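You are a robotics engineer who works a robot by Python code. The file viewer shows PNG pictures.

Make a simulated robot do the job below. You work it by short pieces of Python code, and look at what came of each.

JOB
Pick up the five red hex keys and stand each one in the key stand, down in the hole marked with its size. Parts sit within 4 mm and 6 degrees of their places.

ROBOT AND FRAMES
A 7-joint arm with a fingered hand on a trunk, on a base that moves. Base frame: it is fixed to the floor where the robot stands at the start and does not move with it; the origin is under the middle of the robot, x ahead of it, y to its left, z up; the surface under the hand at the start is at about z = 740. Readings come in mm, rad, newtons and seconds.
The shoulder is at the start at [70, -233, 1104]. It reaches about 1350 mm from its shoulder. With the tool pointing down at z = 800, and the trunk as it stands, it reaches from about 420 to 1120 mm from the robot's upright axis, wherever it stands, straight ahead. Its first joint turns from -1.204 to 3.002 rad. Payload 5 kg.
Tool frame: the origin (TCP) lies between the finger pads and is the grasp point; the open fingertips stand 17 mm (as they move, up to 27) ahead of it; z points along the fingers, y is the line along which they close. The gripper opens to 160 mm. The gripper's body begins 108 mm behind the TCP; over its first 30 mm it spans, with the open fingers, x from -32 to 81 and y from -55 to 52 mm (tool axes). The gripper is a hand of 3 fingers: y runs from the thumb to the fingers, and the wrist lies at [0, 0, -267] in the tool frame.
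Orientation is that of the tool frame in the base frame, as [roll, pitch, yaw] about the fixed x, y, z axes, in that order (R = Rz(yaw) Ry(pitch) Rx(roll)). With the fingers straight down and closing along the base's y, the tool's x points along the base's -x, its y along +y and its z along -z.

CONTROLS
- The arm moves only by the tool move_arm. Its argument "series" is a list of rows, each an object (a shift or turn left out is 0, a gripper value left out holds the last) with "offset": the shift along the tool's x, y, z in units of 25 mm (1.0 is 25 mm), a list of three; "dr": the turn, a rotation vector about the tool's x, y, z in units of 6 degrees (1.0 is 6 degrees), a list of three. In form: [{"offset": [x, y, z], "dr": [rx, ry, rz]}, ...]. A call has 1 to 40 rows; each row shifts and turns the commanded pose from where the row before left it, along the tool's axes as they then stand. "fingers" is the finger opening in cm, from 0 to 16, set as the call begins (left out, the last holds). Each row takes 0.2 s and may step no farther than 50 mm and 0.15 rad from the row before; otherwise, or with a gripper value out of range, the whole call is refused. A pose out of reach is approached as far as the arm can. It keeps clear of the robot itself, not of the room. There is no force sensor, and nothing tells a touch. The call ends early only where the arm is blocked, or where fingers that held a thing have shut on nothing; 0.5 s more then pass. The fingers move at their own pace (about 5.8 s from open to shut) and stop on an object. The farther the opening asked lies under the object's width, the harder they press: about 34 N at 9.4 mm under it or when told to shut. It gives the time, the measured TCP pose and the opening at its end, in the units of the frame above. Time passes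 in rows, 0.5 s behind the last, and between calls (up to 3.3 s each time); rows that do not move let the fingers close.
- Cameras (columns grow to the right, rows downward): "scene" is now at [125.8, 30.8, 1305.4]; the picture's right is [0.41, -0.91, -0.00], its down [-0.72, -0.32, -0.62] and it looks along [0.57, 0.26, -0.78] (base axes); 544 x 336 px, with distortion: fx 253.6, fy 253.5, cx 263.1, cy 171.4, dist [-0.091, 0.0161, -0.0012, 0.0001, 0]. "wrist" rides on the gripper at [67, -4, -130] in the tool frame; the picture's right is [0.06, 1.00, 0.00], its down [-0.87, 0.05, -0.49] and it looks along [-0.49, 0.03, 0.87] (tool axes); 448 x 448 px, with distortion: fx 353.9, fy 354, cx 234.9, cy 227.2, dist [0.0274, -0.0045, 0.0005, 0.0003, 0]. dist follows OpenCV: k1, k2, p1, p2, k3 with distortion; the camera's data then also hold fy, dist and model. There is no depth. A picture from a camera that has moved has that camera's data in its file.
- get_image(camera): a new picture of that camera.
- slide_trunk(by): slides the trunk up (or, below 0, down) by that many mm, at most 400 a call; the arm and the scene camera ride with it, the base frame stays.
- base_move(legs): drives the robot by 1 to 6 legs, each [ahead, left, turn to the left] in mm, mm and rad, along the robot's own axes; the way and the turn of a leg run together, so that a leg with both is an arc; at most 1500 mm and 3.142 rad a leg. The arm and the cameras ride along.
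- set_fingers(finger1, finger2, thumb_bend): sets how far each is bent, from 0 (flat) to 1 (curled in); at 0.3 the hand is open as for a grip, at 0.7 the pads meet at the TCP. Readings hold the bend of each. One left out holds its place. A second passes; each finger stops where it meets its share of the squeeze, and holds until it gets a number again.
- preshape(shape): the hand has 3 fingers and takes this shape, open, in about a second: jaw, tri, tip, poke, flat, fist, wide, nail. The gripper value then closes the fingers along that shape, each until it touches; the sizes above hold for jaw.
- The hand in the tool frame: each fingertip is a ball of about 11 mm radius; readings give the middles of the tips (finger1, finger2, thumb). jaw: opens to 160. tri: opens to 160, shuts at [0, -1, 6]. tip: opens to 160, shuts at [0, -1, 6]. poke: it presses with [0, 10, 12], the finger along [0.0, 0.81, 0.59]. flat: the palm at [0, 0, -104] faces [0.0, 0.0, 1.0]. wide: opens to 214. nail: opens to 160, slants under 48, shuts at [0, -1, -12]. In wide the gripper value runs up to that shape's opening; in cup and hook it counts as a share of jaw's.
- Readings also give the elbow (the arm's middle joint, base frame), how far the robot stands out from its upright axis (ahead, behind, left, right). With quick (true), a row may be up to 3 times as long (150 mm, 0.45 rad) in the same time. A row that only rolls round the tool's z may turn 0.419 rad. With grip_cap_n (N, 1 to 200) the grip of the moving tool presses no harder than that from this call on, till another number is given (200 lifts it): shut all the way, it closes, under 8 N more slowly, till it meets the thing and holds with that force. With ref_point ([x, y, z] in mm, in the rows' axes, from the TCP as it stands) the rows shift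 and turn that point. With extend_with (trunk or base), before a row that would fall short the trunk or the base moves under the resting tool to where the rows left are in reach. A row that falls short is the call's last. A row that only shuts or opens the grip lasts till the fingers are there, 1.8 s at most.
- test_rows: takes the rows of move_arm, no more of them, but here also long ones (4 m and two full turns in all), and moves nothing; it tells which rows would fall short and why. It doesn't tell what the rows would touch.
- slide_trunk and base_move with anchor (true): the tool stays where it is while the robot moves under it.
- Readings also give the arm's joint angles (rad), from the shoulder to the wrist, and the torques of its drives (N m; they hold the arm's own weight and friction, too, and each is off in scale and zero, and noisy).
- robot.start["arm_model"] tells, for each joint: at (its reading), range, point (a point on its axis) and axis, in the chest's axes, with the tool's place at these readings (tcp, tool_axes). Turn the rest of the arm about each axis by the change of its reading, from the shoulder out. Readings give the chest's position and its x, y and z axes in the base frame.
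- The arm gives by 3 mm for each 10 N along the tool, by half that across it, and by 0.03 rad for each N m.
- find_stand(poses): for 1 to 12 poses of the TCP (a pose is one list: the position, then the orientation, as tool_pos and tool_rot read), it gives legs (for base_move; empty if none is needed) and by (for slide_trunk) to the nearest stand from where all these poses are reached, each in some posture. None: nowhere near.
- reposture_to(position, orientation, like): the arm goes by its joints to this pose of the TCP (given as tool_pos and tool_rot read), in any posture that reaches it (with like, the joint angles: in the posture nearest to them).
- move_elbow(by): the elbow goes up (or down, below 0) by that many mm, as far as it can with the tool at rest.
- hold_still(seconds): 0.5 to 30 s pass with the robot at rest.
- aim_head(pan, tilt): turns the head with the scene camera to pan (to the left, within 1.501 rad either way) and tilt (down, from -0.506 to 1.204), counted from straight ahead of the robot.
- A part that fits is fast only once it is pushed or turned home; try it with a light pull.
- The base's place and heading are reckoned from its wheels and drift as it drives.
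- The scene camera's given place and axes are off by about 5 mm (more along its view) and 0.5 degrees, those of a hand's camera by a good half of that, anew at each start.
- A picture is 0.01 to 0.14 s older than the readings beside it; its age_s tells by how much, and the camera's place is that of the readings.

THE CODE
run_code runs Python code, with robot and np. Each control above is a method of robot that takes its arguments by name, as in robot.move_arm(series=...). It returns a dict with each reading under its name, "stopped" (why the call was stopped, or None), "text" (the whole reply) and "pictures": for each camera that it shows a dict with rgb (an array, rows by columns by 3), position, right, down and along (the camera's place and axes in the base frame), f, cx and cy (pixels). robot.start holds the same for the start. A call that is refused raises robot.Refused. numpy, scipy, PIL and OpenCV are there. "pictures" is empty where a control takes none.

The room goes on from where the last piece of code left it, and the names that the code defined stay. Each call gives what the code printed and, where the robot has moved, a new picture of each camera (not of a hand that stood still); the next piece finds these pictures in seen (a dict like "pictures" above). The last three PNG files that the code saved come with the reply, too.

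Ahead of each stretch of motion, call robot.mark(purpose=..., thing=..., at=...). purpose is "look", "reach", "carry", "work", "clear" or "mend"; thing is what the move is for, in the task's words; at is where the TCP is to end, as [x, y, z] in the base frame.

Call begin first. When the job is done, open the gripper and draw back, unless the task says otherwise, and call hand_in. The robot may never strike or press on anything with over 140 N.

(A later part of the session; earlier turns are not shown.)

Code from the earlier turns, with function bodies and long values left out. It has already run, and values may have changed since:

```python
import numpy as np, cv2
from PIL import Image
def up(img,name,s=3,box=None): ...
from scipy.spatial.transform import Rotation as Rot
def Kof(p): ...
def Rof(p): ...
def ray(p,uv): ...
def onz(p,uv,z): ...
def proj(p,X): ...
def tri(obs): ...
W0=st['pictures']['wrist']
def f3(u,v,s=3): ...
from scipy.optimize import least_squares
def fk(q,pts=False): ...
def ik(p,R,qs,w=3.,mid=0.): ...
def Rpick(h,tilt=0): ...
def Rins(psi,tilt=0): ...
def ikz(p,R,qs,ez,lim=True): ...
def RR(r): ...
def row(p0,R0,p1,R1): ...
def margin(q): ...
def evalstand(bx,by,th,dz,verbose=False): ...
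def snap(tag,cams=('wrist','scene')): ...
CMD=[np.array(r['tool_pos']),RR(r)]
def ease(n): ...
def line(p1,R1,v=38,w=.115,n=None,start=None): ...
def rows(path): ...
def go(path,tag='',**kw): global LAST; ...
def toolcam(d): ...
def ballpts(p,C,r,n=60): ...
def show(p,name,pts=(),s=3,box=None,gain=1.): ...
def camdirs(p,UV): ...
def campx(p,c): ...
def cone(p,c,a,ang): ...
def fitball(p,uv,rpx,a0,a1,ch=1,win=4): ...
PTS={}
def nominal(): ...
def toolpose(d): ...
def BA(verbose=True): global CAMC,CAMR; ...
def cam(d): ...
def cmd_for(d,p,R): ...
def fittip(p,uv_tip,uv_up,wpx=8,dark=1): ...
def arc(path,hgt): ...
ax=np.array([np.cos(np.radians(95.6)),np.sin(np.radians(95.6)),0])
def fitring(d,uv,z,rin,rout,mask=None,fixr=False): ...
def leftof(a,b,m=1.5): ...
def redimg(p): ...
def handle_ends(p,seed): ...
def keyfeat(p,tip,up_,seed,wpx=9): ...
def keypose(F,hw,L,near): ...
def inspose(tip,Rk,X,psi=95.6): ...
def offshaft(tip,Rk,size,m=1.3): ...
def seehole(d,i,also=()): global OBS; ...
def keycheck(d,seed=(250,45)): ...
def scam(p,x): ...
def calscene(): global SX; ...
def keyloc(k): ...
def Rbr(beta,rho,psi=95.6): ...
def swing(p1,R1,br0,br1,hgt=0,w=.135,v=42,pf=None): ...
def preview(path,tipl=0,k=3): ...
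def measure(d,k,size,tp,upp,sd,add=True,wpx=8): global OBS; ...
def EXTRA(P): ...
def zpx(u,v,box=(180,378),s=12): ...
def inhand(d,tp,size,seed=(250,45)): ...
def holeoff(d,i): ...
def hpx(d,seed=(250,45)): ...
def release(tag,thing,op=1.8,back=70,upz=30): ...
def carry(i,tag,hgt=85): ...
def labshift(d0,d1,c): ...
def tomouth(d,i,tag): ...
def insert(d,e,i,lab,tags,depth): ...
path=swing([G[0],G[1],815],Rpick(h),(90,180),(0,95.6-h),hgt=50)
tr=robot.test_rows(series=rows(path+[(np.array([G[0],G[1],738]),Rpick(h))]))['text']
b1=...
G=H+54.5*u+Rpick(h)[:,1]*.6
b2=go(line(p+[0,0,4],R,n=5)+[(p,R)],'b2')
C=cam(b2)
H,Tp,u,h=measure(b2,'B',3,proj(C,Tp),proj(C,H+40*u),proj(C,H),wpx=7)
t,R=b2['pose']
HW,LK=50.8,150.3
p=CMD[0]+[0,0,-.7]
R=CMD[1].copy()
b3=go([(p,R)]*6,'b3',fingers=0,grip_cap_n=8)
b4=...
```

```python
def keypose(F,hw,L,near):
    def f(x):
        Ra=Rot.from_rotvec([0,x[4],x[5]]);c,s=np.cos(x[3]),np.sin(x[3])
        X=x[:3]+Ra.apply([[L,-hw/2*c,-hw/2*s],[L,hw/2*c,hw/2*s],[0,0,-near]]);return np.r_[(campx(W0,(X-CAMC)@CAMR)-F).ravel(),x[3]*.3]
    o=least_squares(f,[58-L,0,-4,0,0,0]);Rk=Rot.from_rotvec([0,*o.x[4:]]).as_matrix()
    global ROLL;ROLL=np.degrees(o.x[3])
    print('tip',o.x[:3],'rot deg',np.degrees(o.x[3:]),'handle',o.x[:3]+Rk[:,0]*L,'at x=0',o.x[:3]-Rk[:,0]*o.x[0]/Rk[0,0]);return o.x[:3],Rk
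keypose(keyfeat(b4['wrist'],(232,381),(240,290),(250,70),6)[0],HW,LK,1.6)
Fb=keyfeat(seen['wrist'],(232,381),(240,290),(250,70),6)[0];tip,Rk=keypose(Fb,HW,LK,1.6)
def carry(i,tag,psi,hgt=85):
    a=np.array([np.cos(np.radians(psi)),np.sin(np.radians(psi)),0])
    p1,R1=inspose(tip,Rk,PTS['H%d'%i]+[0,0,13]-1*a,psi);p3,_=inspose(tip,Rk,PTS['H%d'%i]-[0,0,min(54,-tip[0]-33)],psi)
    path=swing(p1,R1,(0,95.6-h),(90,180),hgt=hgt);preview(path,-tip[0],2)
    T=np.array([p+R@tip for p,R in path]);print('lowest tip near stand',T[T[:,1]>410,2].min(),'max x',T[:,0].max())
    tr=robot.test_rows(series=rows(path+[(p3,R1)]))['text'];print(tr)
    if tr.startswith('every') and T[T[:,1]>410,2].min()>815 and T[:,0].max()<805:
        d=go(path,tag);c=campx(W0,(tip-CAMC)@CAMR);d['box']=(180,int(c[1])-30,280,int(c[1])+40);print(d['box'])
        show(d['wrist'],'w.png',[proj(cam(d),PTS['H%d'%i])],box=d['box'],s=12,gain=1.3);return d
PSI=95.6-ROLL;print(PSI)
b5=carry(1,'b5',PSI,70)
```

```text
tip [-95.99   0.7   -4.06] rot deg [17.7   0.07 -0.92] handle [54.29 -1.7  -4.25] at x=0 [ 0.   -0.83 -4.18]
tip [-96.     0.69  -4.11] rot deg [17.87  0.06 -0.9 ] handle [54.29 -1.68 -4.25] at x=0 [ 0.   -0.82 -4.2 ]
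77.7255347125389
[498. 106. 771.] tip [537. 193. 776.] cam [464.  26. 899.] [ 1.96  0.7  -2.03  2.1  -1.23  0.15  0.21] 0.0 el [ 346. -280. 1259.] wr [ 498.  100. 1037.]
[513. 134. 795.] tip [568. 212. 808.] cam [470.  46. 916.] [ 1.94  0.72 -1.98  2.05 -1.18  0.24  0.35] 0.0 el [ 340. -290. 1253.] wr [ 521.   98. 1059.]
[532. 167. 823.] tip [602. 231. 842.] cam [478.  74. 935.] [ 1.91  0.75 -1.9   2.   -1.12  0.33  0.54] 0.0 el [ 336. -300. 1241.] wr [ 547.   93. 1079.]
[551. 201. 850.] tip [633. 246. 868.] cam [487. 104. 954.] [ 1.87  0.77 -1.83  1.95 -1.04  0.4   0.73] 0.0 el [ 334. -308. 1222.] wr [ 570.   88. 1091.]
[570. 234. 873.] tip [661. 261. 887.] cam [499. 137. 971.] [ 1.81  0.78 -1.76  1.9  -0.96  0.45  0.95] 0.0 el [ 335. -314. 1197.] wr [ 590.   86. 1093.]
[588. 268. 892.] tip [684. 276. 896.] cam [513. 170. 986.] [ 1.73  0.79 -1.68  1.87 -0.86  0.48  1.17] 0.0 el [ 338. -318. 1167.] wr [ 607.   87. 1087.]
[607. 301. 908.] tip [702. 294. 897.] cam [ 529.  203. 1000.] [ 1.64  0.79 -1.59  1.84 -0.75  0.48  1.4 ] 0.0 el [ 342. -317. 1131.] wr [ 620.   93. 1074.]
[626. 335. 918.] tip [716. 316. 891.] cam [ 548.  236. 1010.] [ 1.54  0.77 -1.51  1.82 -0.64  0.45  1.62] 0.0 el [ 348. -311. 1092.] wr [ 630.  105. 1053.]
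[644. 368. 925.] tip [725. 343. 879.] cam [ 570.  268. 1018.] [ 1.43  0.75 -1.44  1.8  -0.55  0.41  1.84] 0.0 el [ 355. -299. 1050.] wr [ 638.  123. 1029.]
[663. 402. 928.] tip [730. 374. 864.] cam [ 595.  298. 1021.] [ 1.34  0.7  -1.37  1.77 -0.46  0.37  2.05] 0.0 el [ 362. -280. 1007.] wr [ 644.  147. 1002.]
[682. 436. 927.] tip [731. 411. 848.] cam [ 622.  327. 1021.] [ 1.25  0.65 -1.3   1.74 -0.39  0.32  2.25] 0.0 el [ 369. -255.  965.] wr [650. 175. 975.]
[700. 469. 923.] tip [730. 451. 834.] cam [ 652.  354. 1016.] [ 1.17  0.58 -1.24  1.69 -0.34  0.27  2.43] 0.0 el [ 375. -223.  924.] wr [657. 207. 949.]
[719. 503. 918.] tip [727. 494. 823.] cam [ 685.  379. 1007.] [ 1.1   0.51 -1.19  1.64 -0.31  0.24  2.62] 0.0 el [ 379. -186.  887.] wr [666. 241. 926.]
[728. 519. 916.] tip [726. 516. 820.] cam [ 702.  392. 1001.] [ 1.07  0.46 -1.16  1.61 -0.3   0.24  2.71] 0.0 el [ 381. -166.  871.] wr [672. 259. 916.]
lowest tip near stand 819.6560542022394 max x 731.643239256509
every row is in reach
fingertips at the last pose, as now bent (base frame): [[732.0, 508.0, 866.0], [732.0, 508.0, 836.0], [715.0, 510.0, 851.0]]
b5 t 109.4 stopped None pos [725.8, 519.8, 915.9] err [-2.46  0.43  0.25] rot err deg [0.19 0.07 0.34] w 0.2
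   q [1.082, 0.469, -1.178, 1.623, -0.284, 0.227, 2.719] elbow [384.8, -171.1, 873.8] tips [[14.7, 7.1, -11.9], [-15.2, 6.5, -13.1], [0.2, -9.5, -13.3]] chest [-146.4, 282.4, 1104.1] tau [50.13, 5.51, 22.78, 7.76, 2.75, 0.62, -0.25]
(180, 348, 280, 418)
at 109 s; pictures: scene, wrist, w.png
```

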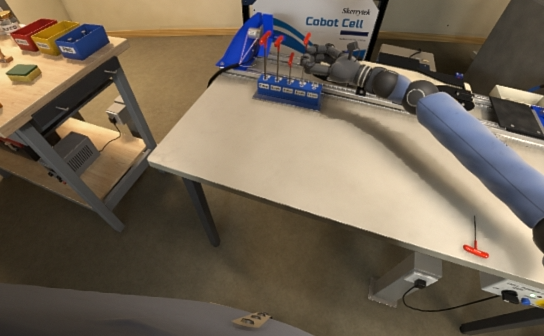

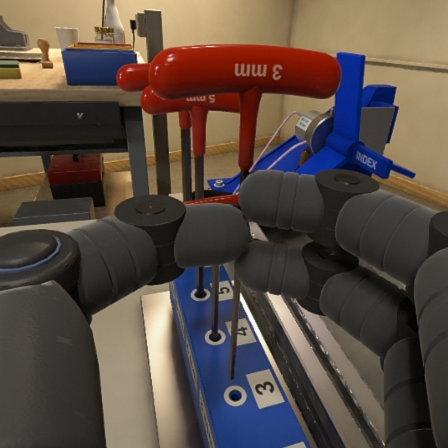

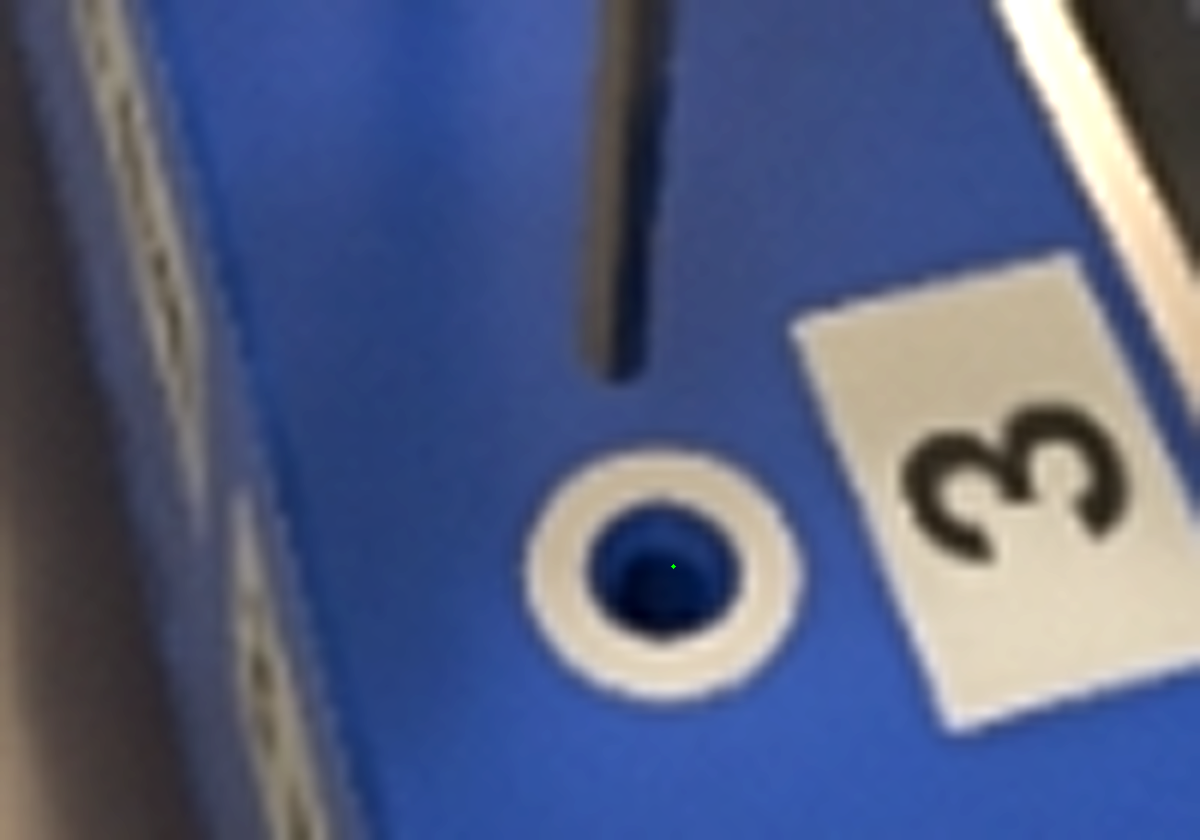

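```python
for j in range(5): PTS['H%d'%j]=PTS['H%d'%j]*[1,1,0]+[0,.5,805.8]
s=labshift(b4,b5,(256,71))
tip,Rk=keypose(np.vstack([Fb[:2]+s,zpx(610,386,b5['box'])]),HW,LK,1.7)
def tomouth(d,i,tag,psi):
    e=holeoff(d,i);t,R=toolpose(d);p,R=inspose(tip,Rk,t+R@tip-e+[0,0,2.5],psi);p,R=cmd_for(d,p,R)
    n=go([(p+[0,0,z],R) for z in(7,4,1.5,0)],tag);n['box']=d['box'];e=holeoff(n,i)
    show(n['wrist'],'w.png',box=d['box'],s=12,gain=1.3);show(n['scene'],'s.png',box=(265,45,345,105),s=12);return n,e
b6,e=tomouth(b5,1,'b6',PSI)
```

```text
label shift [2.   0.25] 0.99
tip [-95.83  -0.14  -3.13] rot deg [19.59  1.06 -0.31] handle [54.45 -0.94 -5.92] at x=0 [ 0.   -0.65 -4.91]
ring [234.8  395.13] [726.43 516.85   3.52   6.32   0.55] tip - hole [-2.85  0.82 14.76] lean deg [ 0.48 -1.29]
b6 t 110.6 stopped None pos [729.7, 520.6, 905.1] err [-0.63 -0.1   1.77] rot err deg [ 0.2  -0.04 -0.11] w 0.2
   q [1.084, 0.466, -1.187, 1.614, -0.29, 0.215, 2.698] elbow [386.2, -164.5, 877.0] tips [[14.7, 7.1, -11.9], [-15.2, 6.5, -13.1], [0.2, -9.5, -13.3]] chest [-146.4, 282.4, 1104.1] tau [50.32, 3.76, 23.06, 6.85, 2.82, 0.74, -0.38]
ring [227.14 382.38] [726.79 516.88   3.49   6.36   0.58] tip - hole [1.63 0.07 4.08] lean deg [-0.15 -0.01]
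at 111 s; pictures: scene, wrist, w.png, s.png
```

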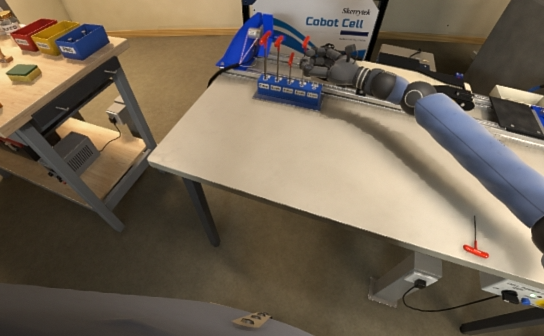

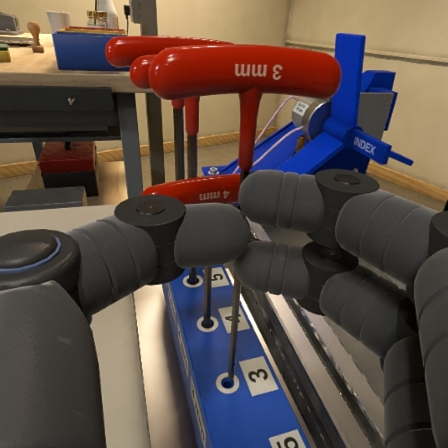

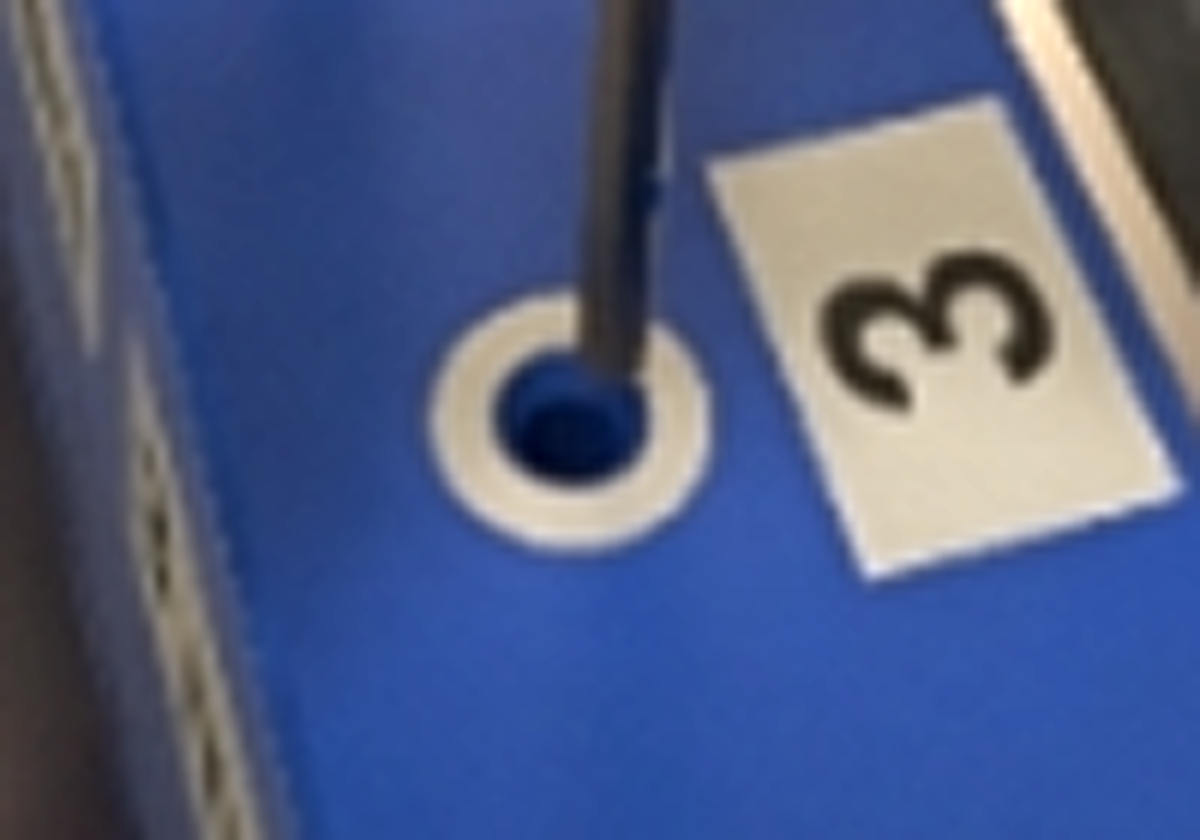

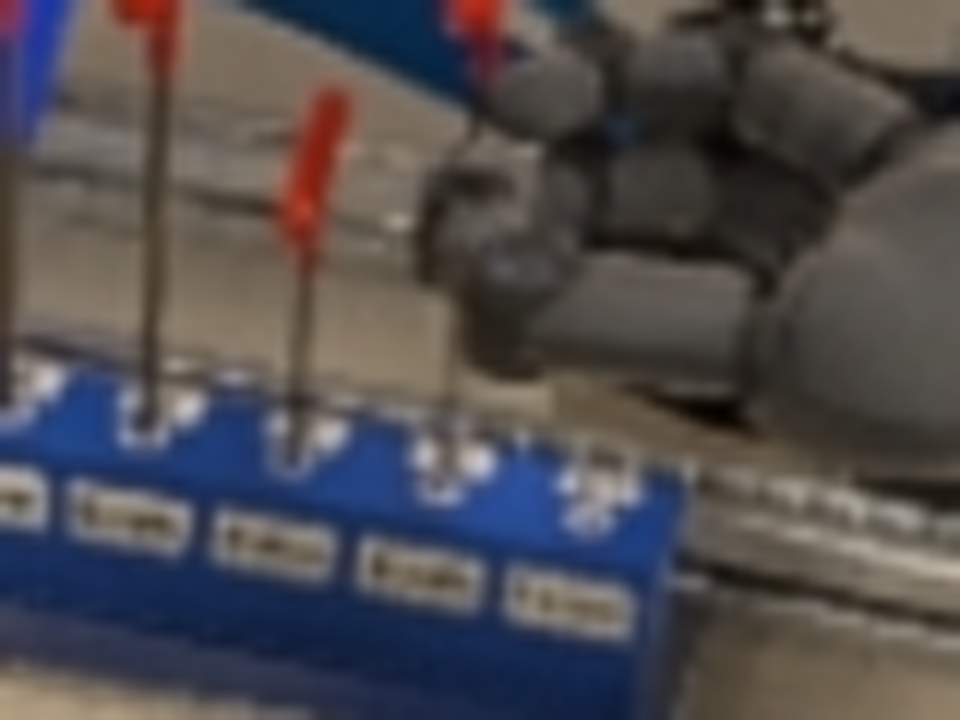

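```python
p=CMD[0].copy();R=CMD[1].copy()
b7=go([(p+[-1.2,0,z],R) for z in(-1.2,-3)],'b7');b7['box']=b5['box'];labshift(b6,b7,(258,71));e=holeoff(b7,1)
show(b7['wrist'],'w.png',box=b5['box'],s=12,gain=1.3);
```

```text
b7 t 111.4 stopped None pos [727.9, 522.4, 902.8] err [-1.23  1.7   2.47] rot err deg [ 0.2  -0.05 -0.11] w 0.2
   q [1.08, 0.466, -1.189, 1.616, -0.288, 0.213, 2.697] elbow [385.1, -166.0, 872.5] tips [[14.7, 7.1, -11.9], [-15.2, 6.5, -13.1], [0.2, -9.5, -13.3]] chest [-146.4, 282.3, 1104.1] tau [50.29, 4.17, 23.65, 7.32, 2.75, 0.48, -0.25]
label shift [0. 0.] 1.0
ring [230.86 380.51] [726.64 516.37   3.45   6.31   0.57] tip - hole [0.04 1.54 0.9 ] lean deg [-0.14  0.03]
at 111 s; pictures: scene, wrist, w.png
```

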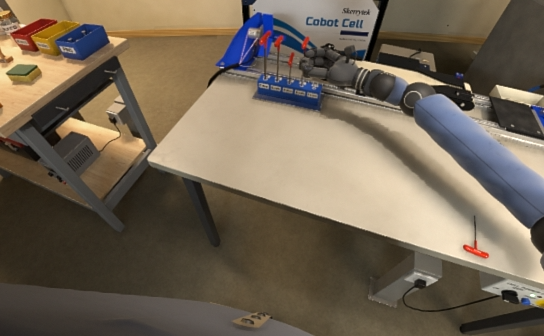

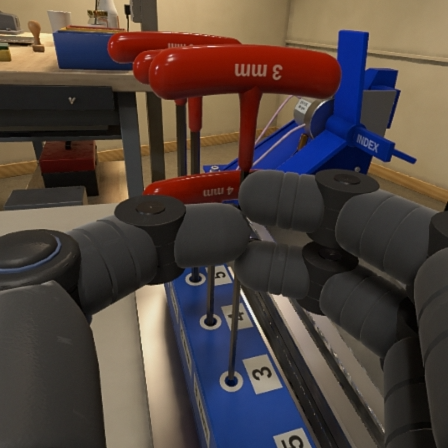

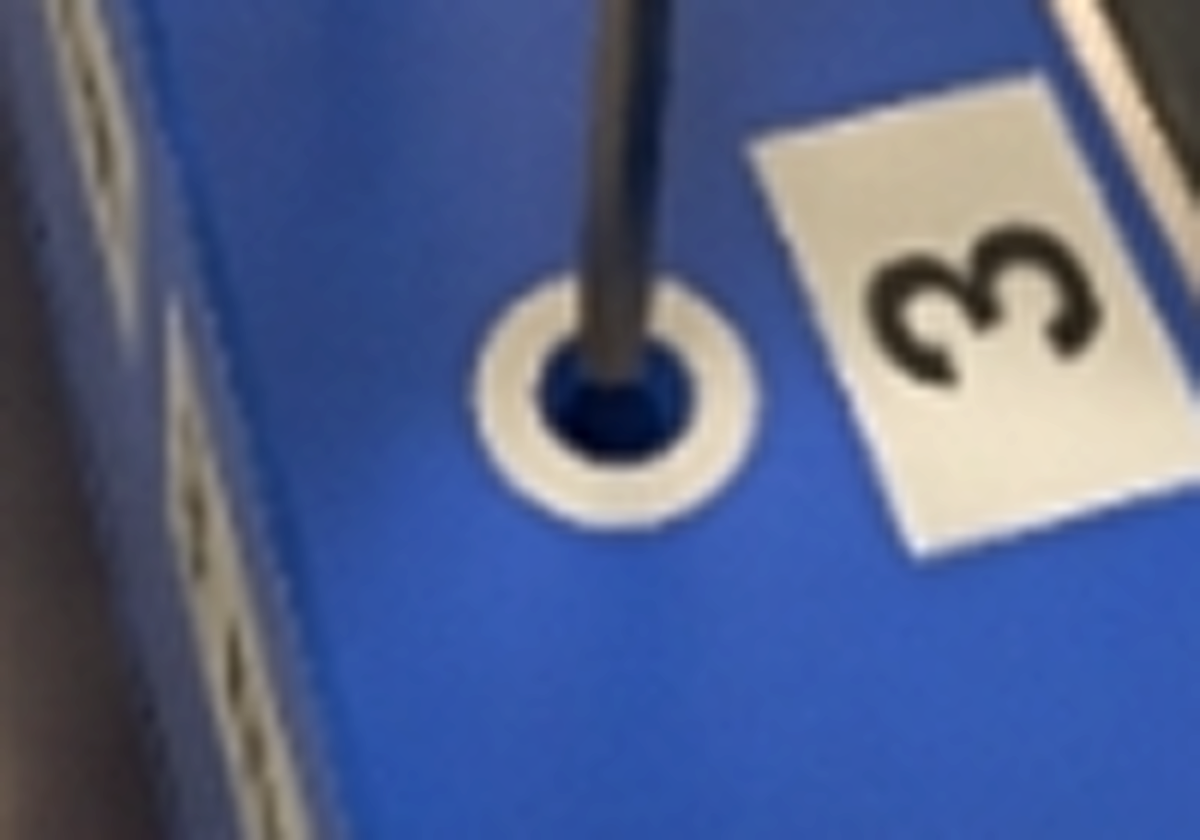

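```python
p=CMD[0].copy();R=CMD[1].copy()
b8=go([(p+[0,-.6,z],R) for z in(-1,-3,-6.5)],'b8');b8['box']=b5['box'];s=labshift(b7,b8,(258,71));e=holeoff(b8,1)
show(b8['wrist'],'w.png',box=b5['box'],s=12,gain=1.3)
if abs(s[1])<1.1 and e[2]<-4 and b8['r']['joint torques'][4]>2.2:
    b9=go(line(CMD[0]+[-e[0]*.5,-e[1]*.5+.3,-53-e[2]],CMD[1],n=9),'b9');labshift(b7,b9,(258,71))
    t,R=toolpose(b9);print('tip - hole',t+R@tip-PTS['H1']);show(b9['wrist'],'k.png',gain=1.3)
```

```text
b8 t 112.5 stopped None pos [728.4, 521.9, 895.9] err [-0.73  1.8   2.07] rot err deg [ 0.25 -0.08  0.01] w 0.2
   q [1.073, 0.468, -1.189, 1.616, -0.286, 0.215, 2.69] elbow [381.0, -165.6, 871.0] tips [[14.7, 7.1, -11.9], [-15.2, 6.5, -13.1], [0.2, -9.5, -13.3]] chest [-146.4, 282.3, 1104.1] tau [51.48, 4.09, 24.05, 7.58, 2.6, 0.63, -0.22]
label shift [-0.5  0. ] 0.99
ring [232.4  371.54] [727.34 516.22   3.51   6.3    0.58] tip - hole [-0.56  1.02 -5.56] lean deg [-0.24 -0.05]
b9 t 114.6 stopped None pos [728.6, 521.8, 848.0] err [-0.82  1.91  1.61] rot err deg [ 0.22 -0.   -0.05] w 0.2
   q [1.035, 0.459, -1.213, 1.574, -0.257, 0.25, 2.642] elbow [375.3, -160.3, 848.5] tips [[14.7, 7.1, -11.9], [-15.2, 6.5, -13.1], [0.0, -10.0, -14.3]] chest [-146.2, 283.1, 1103.0] tau [50.0, 4.37, 22.62, 8.48, 2.54, 0.39, -0.37]
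label shift [1.25 0.  ] 0.99
tip - hole [  0.96   0.4  -53.07]
at 115 s; pictures: scene, wrist, w.png, k.png
```

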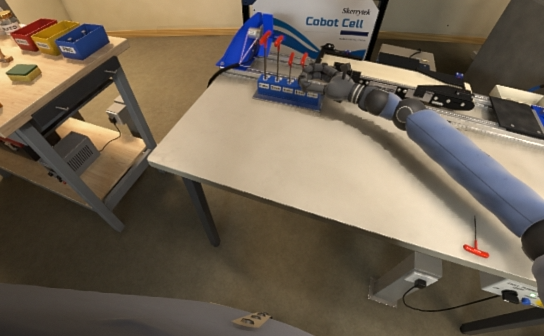

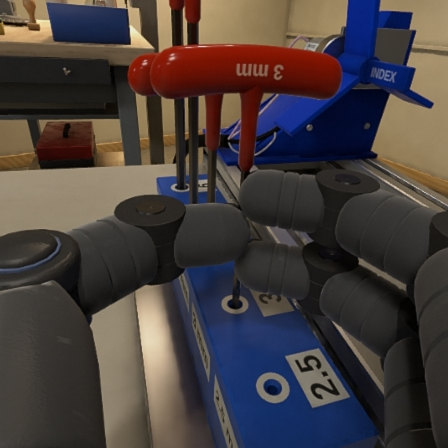

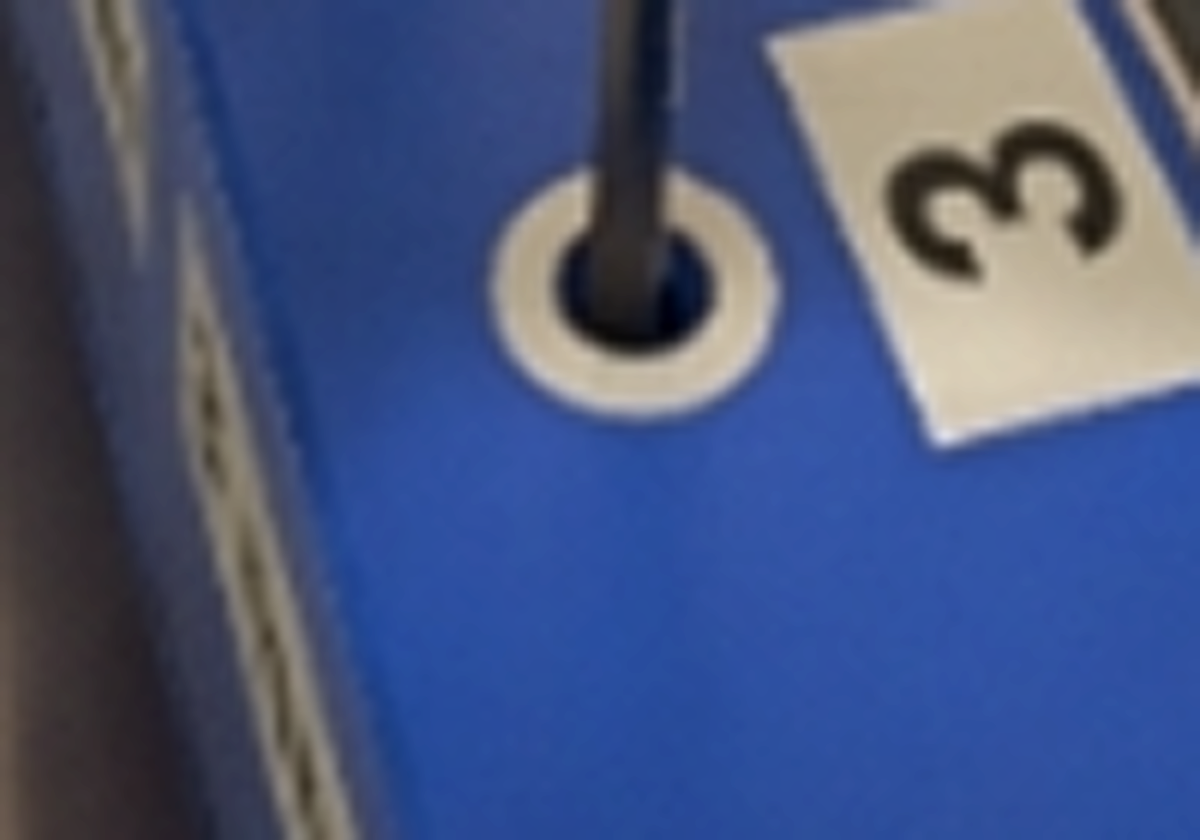

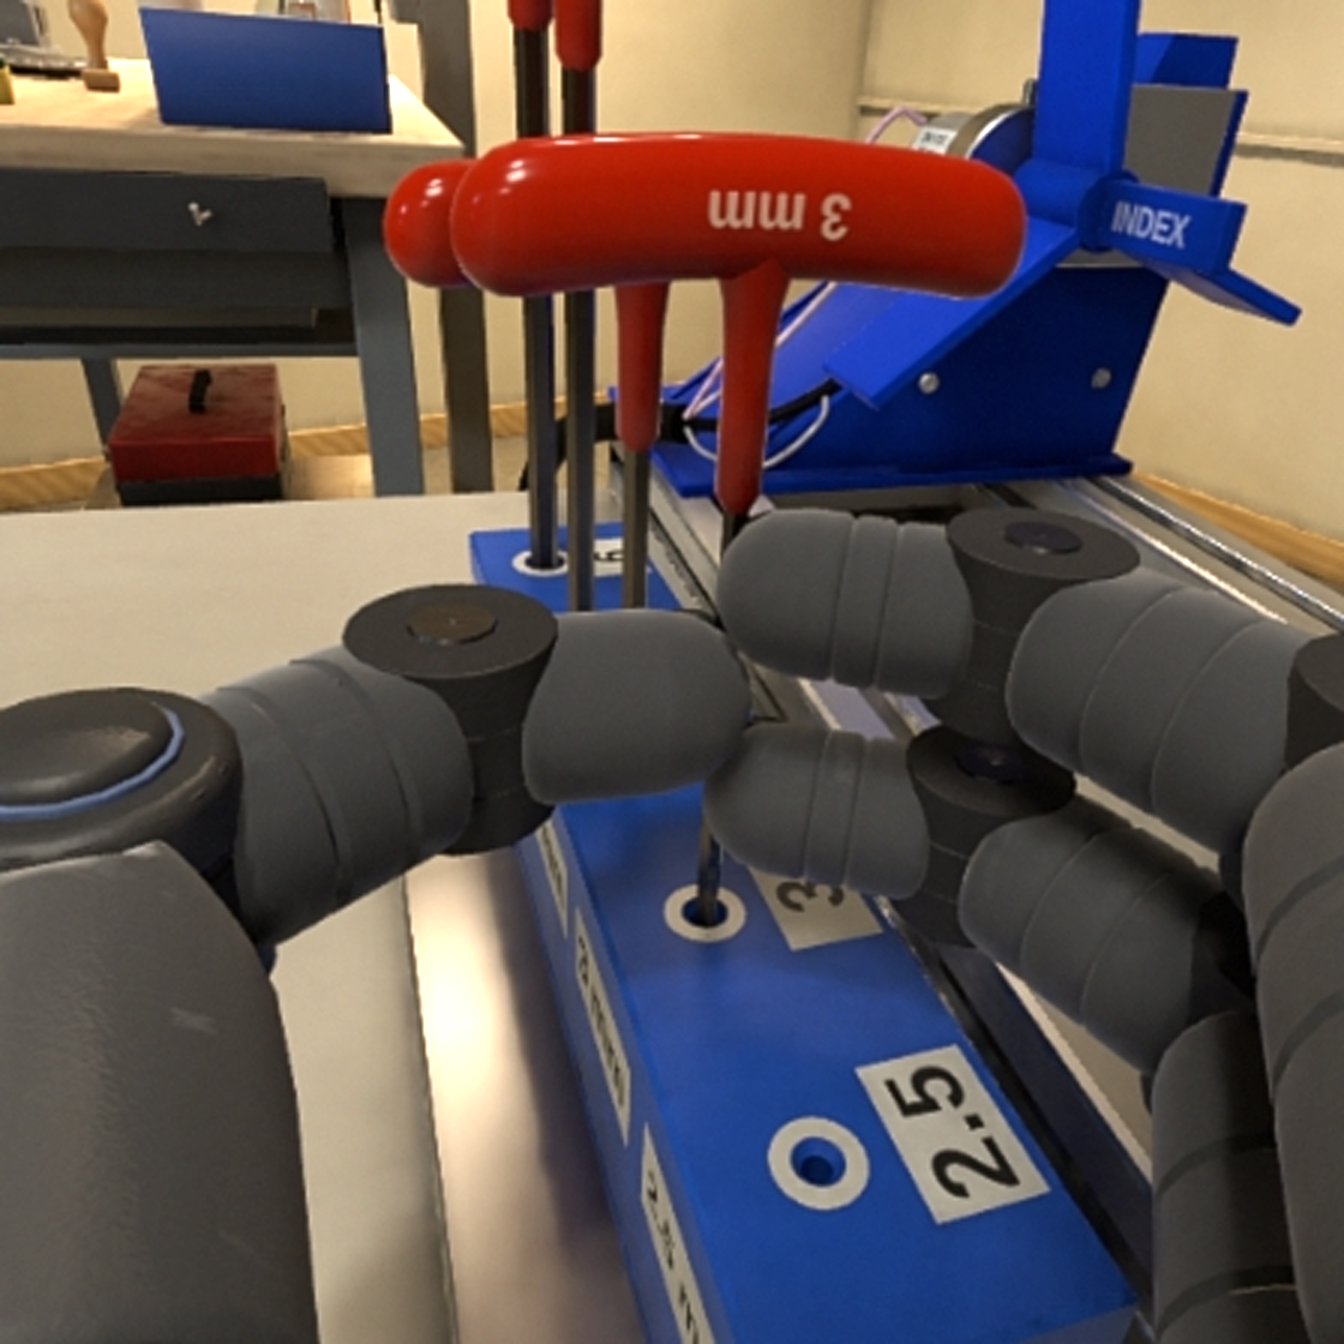

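```python
def release(tag,thing,op=1.8,back=70,upz=30):
    p=CMD[0].copy();R=CMD[1].copy();end=p-back*R[:,2]+[0,0,upz]
    robot.mark(purpose='clear',thing=thing,at=[float(v) for v in end])
    return go([(p,R),(p,R)]+line(end,R,n=4,start=(p,R)),tag,fingers=op)
b10=release('b10','3 mm red hex key',op=1.6)
C=cam(b10);show(b10['wrist'],'k.png',[proj(C,PTS['H1']+[0,0,150.3-53]+np.cross(ax,[0,0,1])*s) for s in(-25.4,25.4)],gain=1.2)
H,Tp,u,h=keyloc('E');G=H+u*43
path=swing([G[0],G[1],815],Rpick(h),(90,180),(0,95.6-h),hgt=50);preview(path)
tr=robot.test_rows(series=rows(path+[(np.array([G[0],G[1],737]),Rpick(h))]))['text'];print(tr)
if tr.startswith('every'):
    robot.mark(purpose='reach',thing='2.5 mm red hex key',at=[float(G[0]),float(G[1]),739])
    e1=go(path,'e1');C=cam(e1);show(e1['wrist'],'w.png',[proj(C,[H,Tp])],gain=1.3)
```

```text
b10 t 117.3 stopped None pos [713.9, 452.5, 879.8] err [-0.36  0.94  1.93] rot err deg [0.11 0.03 0.12] w 14.5
   q [1.038, 0.579, -1.178, 1.679, -0.283, 0.272, 2.688] elbow [346.4, -224.3, 867.5] tips [[15.2, 17.8, -12.5], [-15.6, 18.3, -12.4], [0.0, -19.2, -12.3]] chest [-146.6, 282.8, 1104.6] tau [48.34, 9.45, 24.26, 7.76, 2.48, 0.6, -0.26]
E [358.33 -58.   746.  ] [466.66 -63.33 741.  ] 108.6 -2.8
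[708. 442. 880.] tip [708. 438. 880.] cam [679. 319. 970.] [ 1.05  0.6  -1.19  1.68 -0.29  0.28  2.66] 0.0 el [ 345. -234.  875.] wr [652. 182. 890.]
[662. 366. 892.] tip [661. 362. 893.] cam [619. 262. 999.] [ 1.16  0.76 -1.25  1.82 -0.42  0.29  2.48] 0.0 el [ 319. -308.  944.] wr [618. 109. 948.]
[610. 281. 900.] tip [609. 277. 902.] cam [ 554.  199. 1020.] [ 1.31  0.91 -1.31  1.93 -0.62  0.34  2.25] 0.0 el [ 283. -367. 1019.] wr [ 582.   40. 1011.]
[558. 196. 896.] tip [558. 193. 899.] cam [ 492.  136. 1024.] [ 1.47  1.01 -1.38  2.02 -0.87  0.38  1.98] 0.0 el [ 248. -403. 1079.] wr [ 544.  -11. 1065.]
[506. 110. 879.] tip [506. 108. 883.] cam [ 431.   72. 1010.] [ 1.61  1.07 -1.44  2.09 -1.14  0.37  1.69] 0.0 el [ 221. -421. 1120.] wr [ 503.  -42. 1098.]
[453.  25. 850.] tip [453.  24. 854.] cam [373.   9. 982.] [ 1.7   1.1  -1.52  2.18 -1.4   0.29  1.43] 0.0 el [ 205. -430. 1144.] wr [ 455.  -56. 1104.]
[407. -51. 819.] tip [407. -51. 823.] cam [323. -49. 949.] [ 1.99  1.1  -1.91  2.29 -1.45  0.18  1.26] 0.0 el [ 189. -429. 1211.] wr [ 408.  -60. 1086.]
[401. -60. 815.] tip [401. -60. 819.] cam [316. -56. 945.] [ 2.03  1.09 -1.96  2.31 -1.45  0.17  1.24] 0.0 el [ 187. -428. 1220.] wr [ 401.  -60. 1082.]
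every row is in reach
fingertips at the last pose, as now bent (base frame): [[387.0, -41.0, 751.0], [417.0, -42.0, 751.0], [400.0, -79.0, 752.0]]
e1 t 121.7 stopped None pos [400.8, -58.7, 816.6] err [-0.43  1.41  1.6 ] rot err deg [ 0.21  0.05 -0.02] w 14.6
   q [2.154, 1.056, -2.108, 2.321, -1.37, 0.187, 1.26] elbow [185.3, -419.7, 1257.1] tips [[15.2, 17.8, -12.5], [-15.6, 18.3, -12.4], [0.0, -19.2, -12.3]] chest [-148.0, 280.5, 1103.3] tau [30.23, -20.36, 19.63, 0.58, 0.39, -0.06, -0.23]
at 122 s; pictures: scene, wrist, k.png, w.png
```

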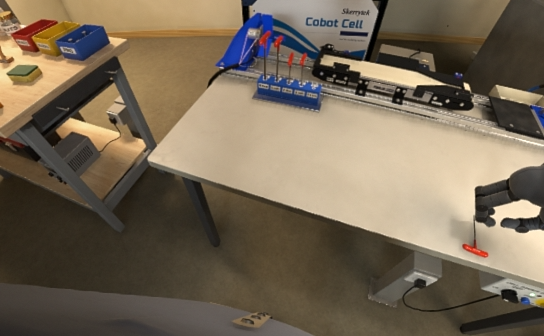

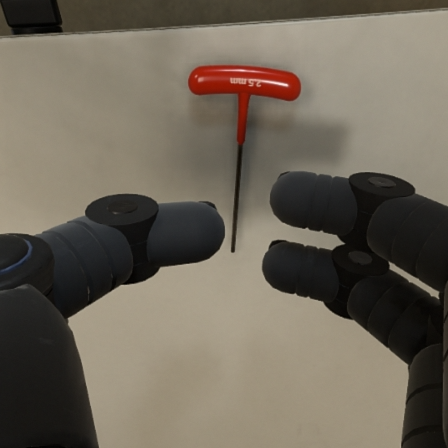

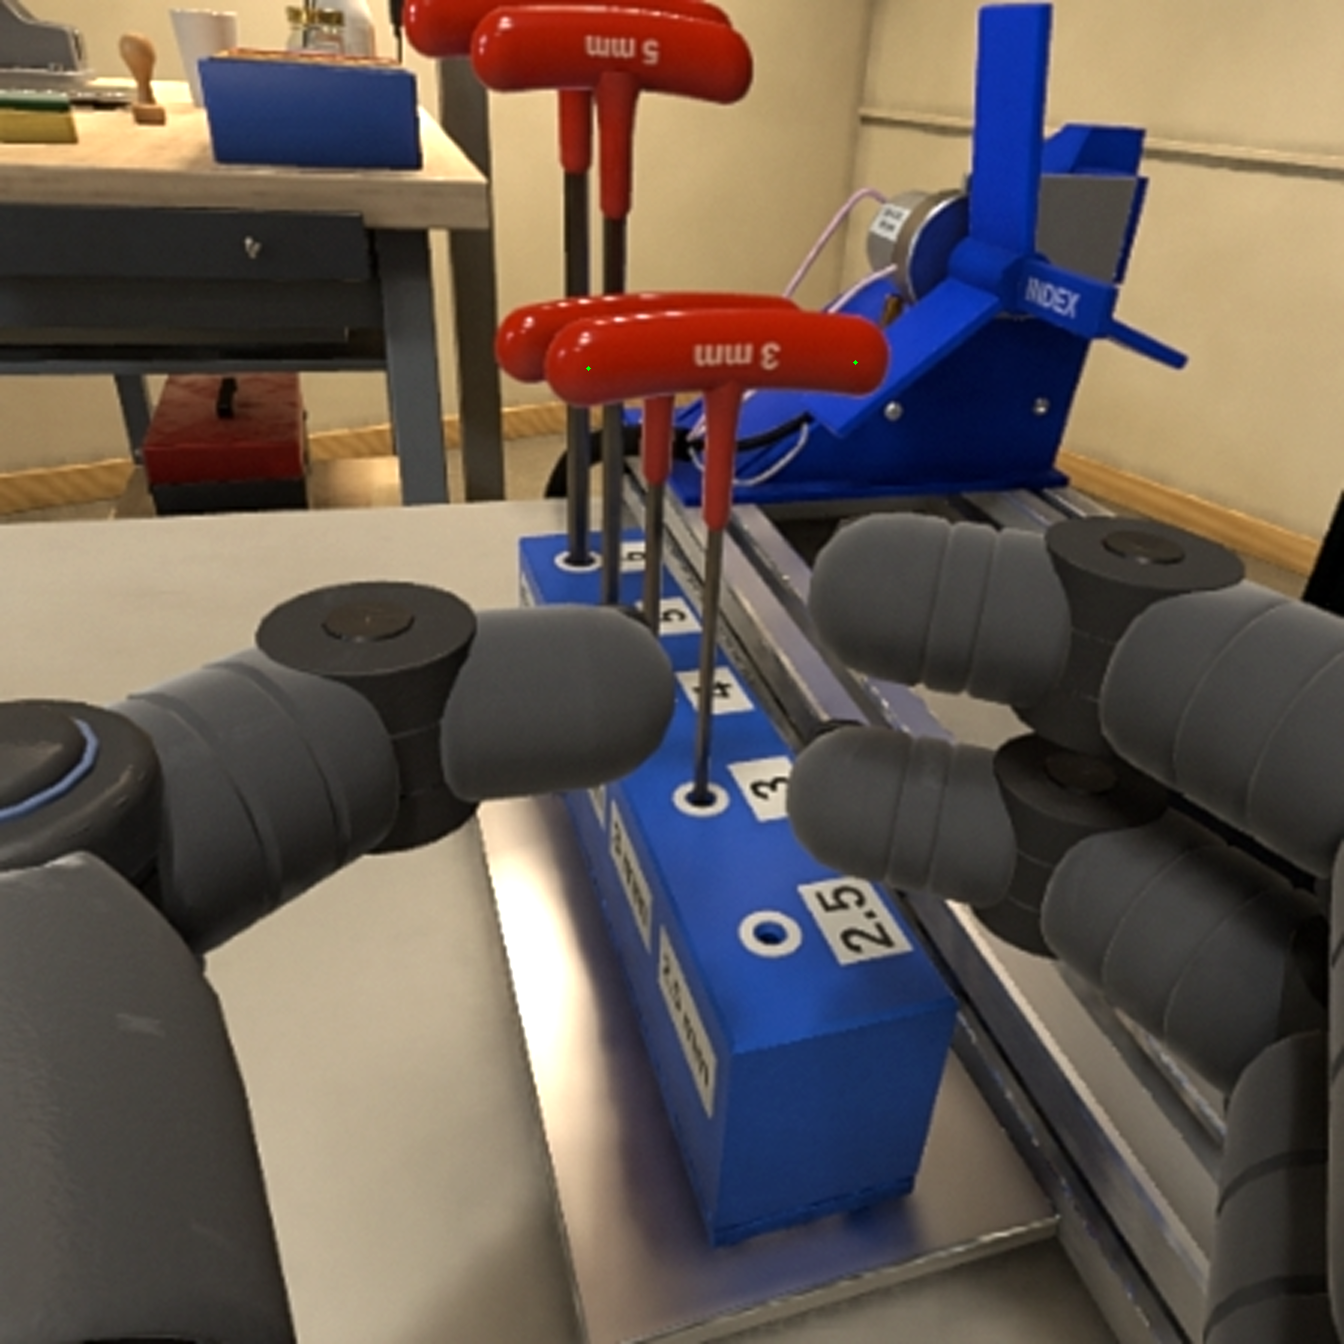

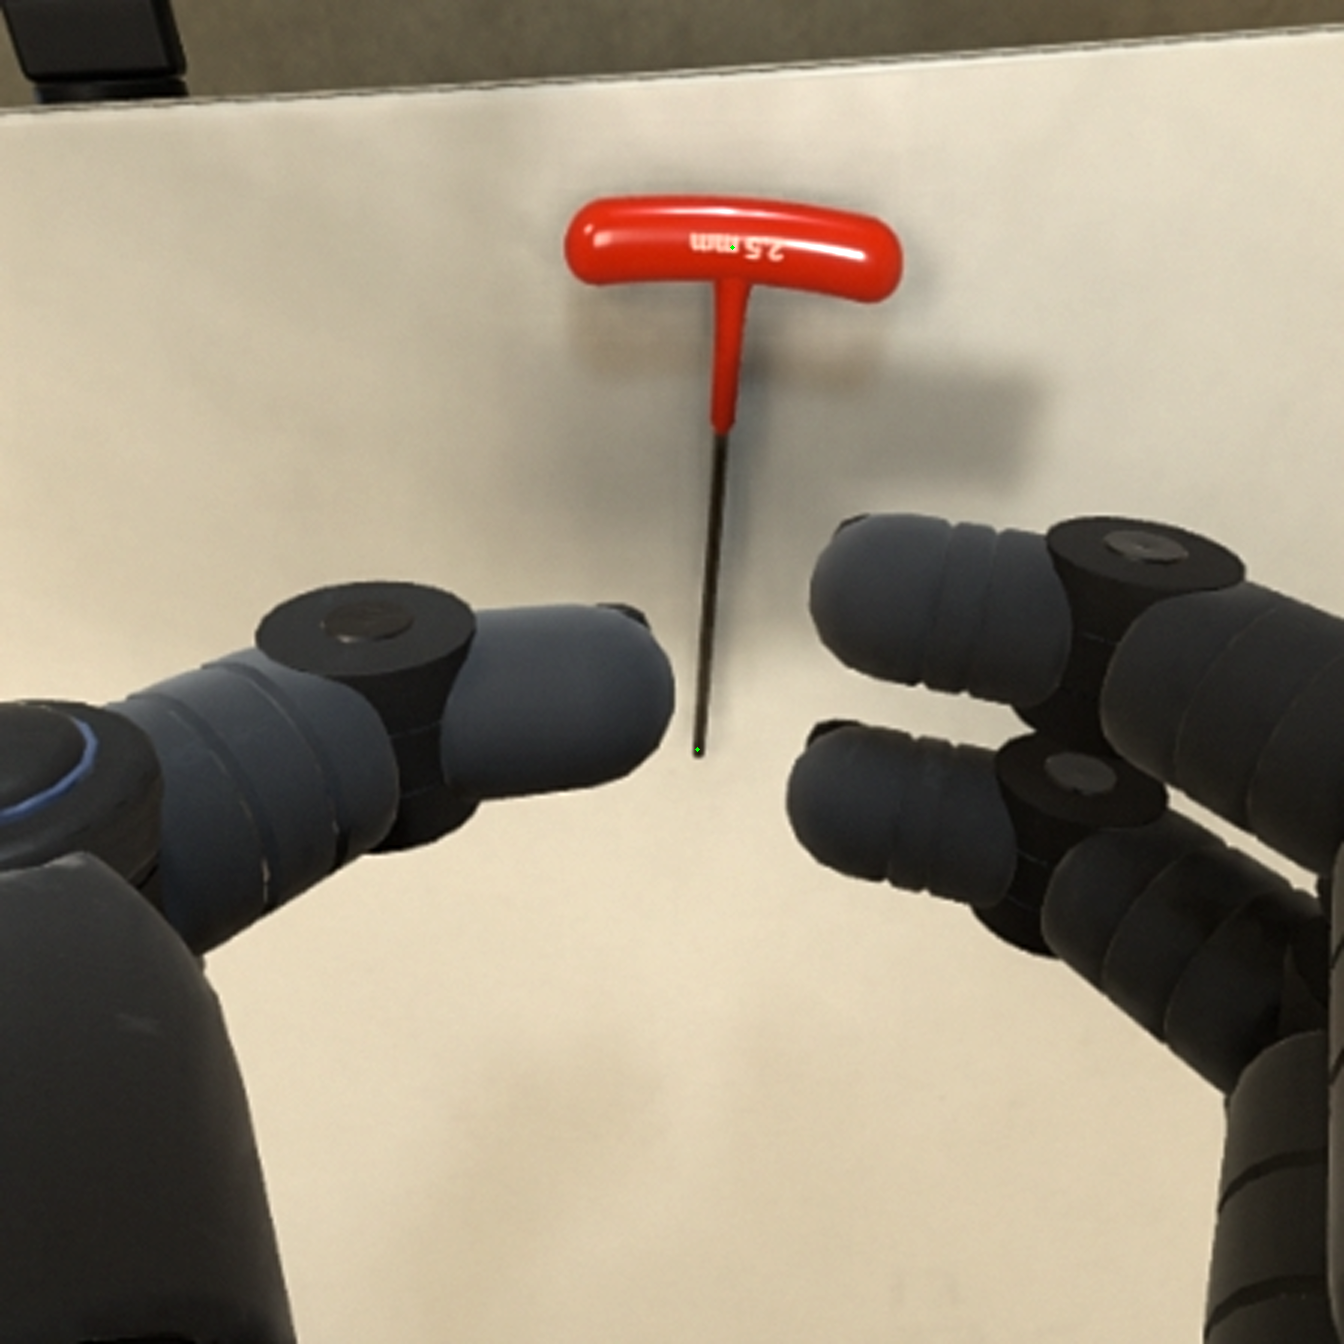

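```python
H,Tp,u,h=measure(e1,'E',2.5,f3(698,758),f3(720,440),(245,82),wpx=5)
print('sleeve',np.linalg.norm(onz(cam(e1),f3(721,433),746)-H))
G=H+39*u+Rpick(h)[:,1]*.6
p,R=cmd_for(e1,[G[0],G[1],738.2],Rpick(h));print(p);p[2]=np.clip(p[2],736.8,737.4)
e2=go(line(p+[0,0,4],R,n=5)+[(p,R)],'e2')
C=cam(e2);H,Tp,u,h=measure(e2,'E',2.5,proj(C,Tp),proj(C,H+40*u),proj(C,H),wpx=7)
t,R=toolpose(e2);print(t,R.T@(H-t),R.T@(Tp-t))
show(e2['wrist'],'w.png',[e2['F']],gain=1.5);
```

```text
e1 [201.58  81.36 286.72  86.93 232.34 252.23] hw 45.1 L 109.59 H [359.44 -57.55 746.  ] T [468.79 -63.18 741.5 ] h -2.94 r 7.06
sleeve 31.993982460980714
[398.21 -60.28 736.5 ]
e2 t 123.2 stopped None pos [396.0, -59.5, 737.9] err [-2.21  0.78  1.1 ] rot err deg [0.15 0.42 0.28] w 14.9
   q [2.032, 1.047, -2.162, 2.311, -1.29, 0.044, 1.255] elbow [209.3, -417.5, 1222.6] tips [[15.2, 17.8, -12.5], [-15.6, 18.3, -12.4], [0.0, -19.2, -12.3]] chest [-147.7, 281.3, 1102.8] tau [31.16, -14.43, 18.57, 2.38, 0.57, -0.06, -0.28]
e2 [183.57 126.6  314.11 134.63 230.99 347.05] hw 45.03 L 110.49 H [359.45 -57.73 746.  ] T [469.71 -63.28 741.5 ] h -2.88 r 7.22
[396.87 -58.8  738.55] [37.47 -0.7  -7.26] [-72.96  -1.06  -3.33]
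at 123 s; pictures: scene, wrist, w.png
```

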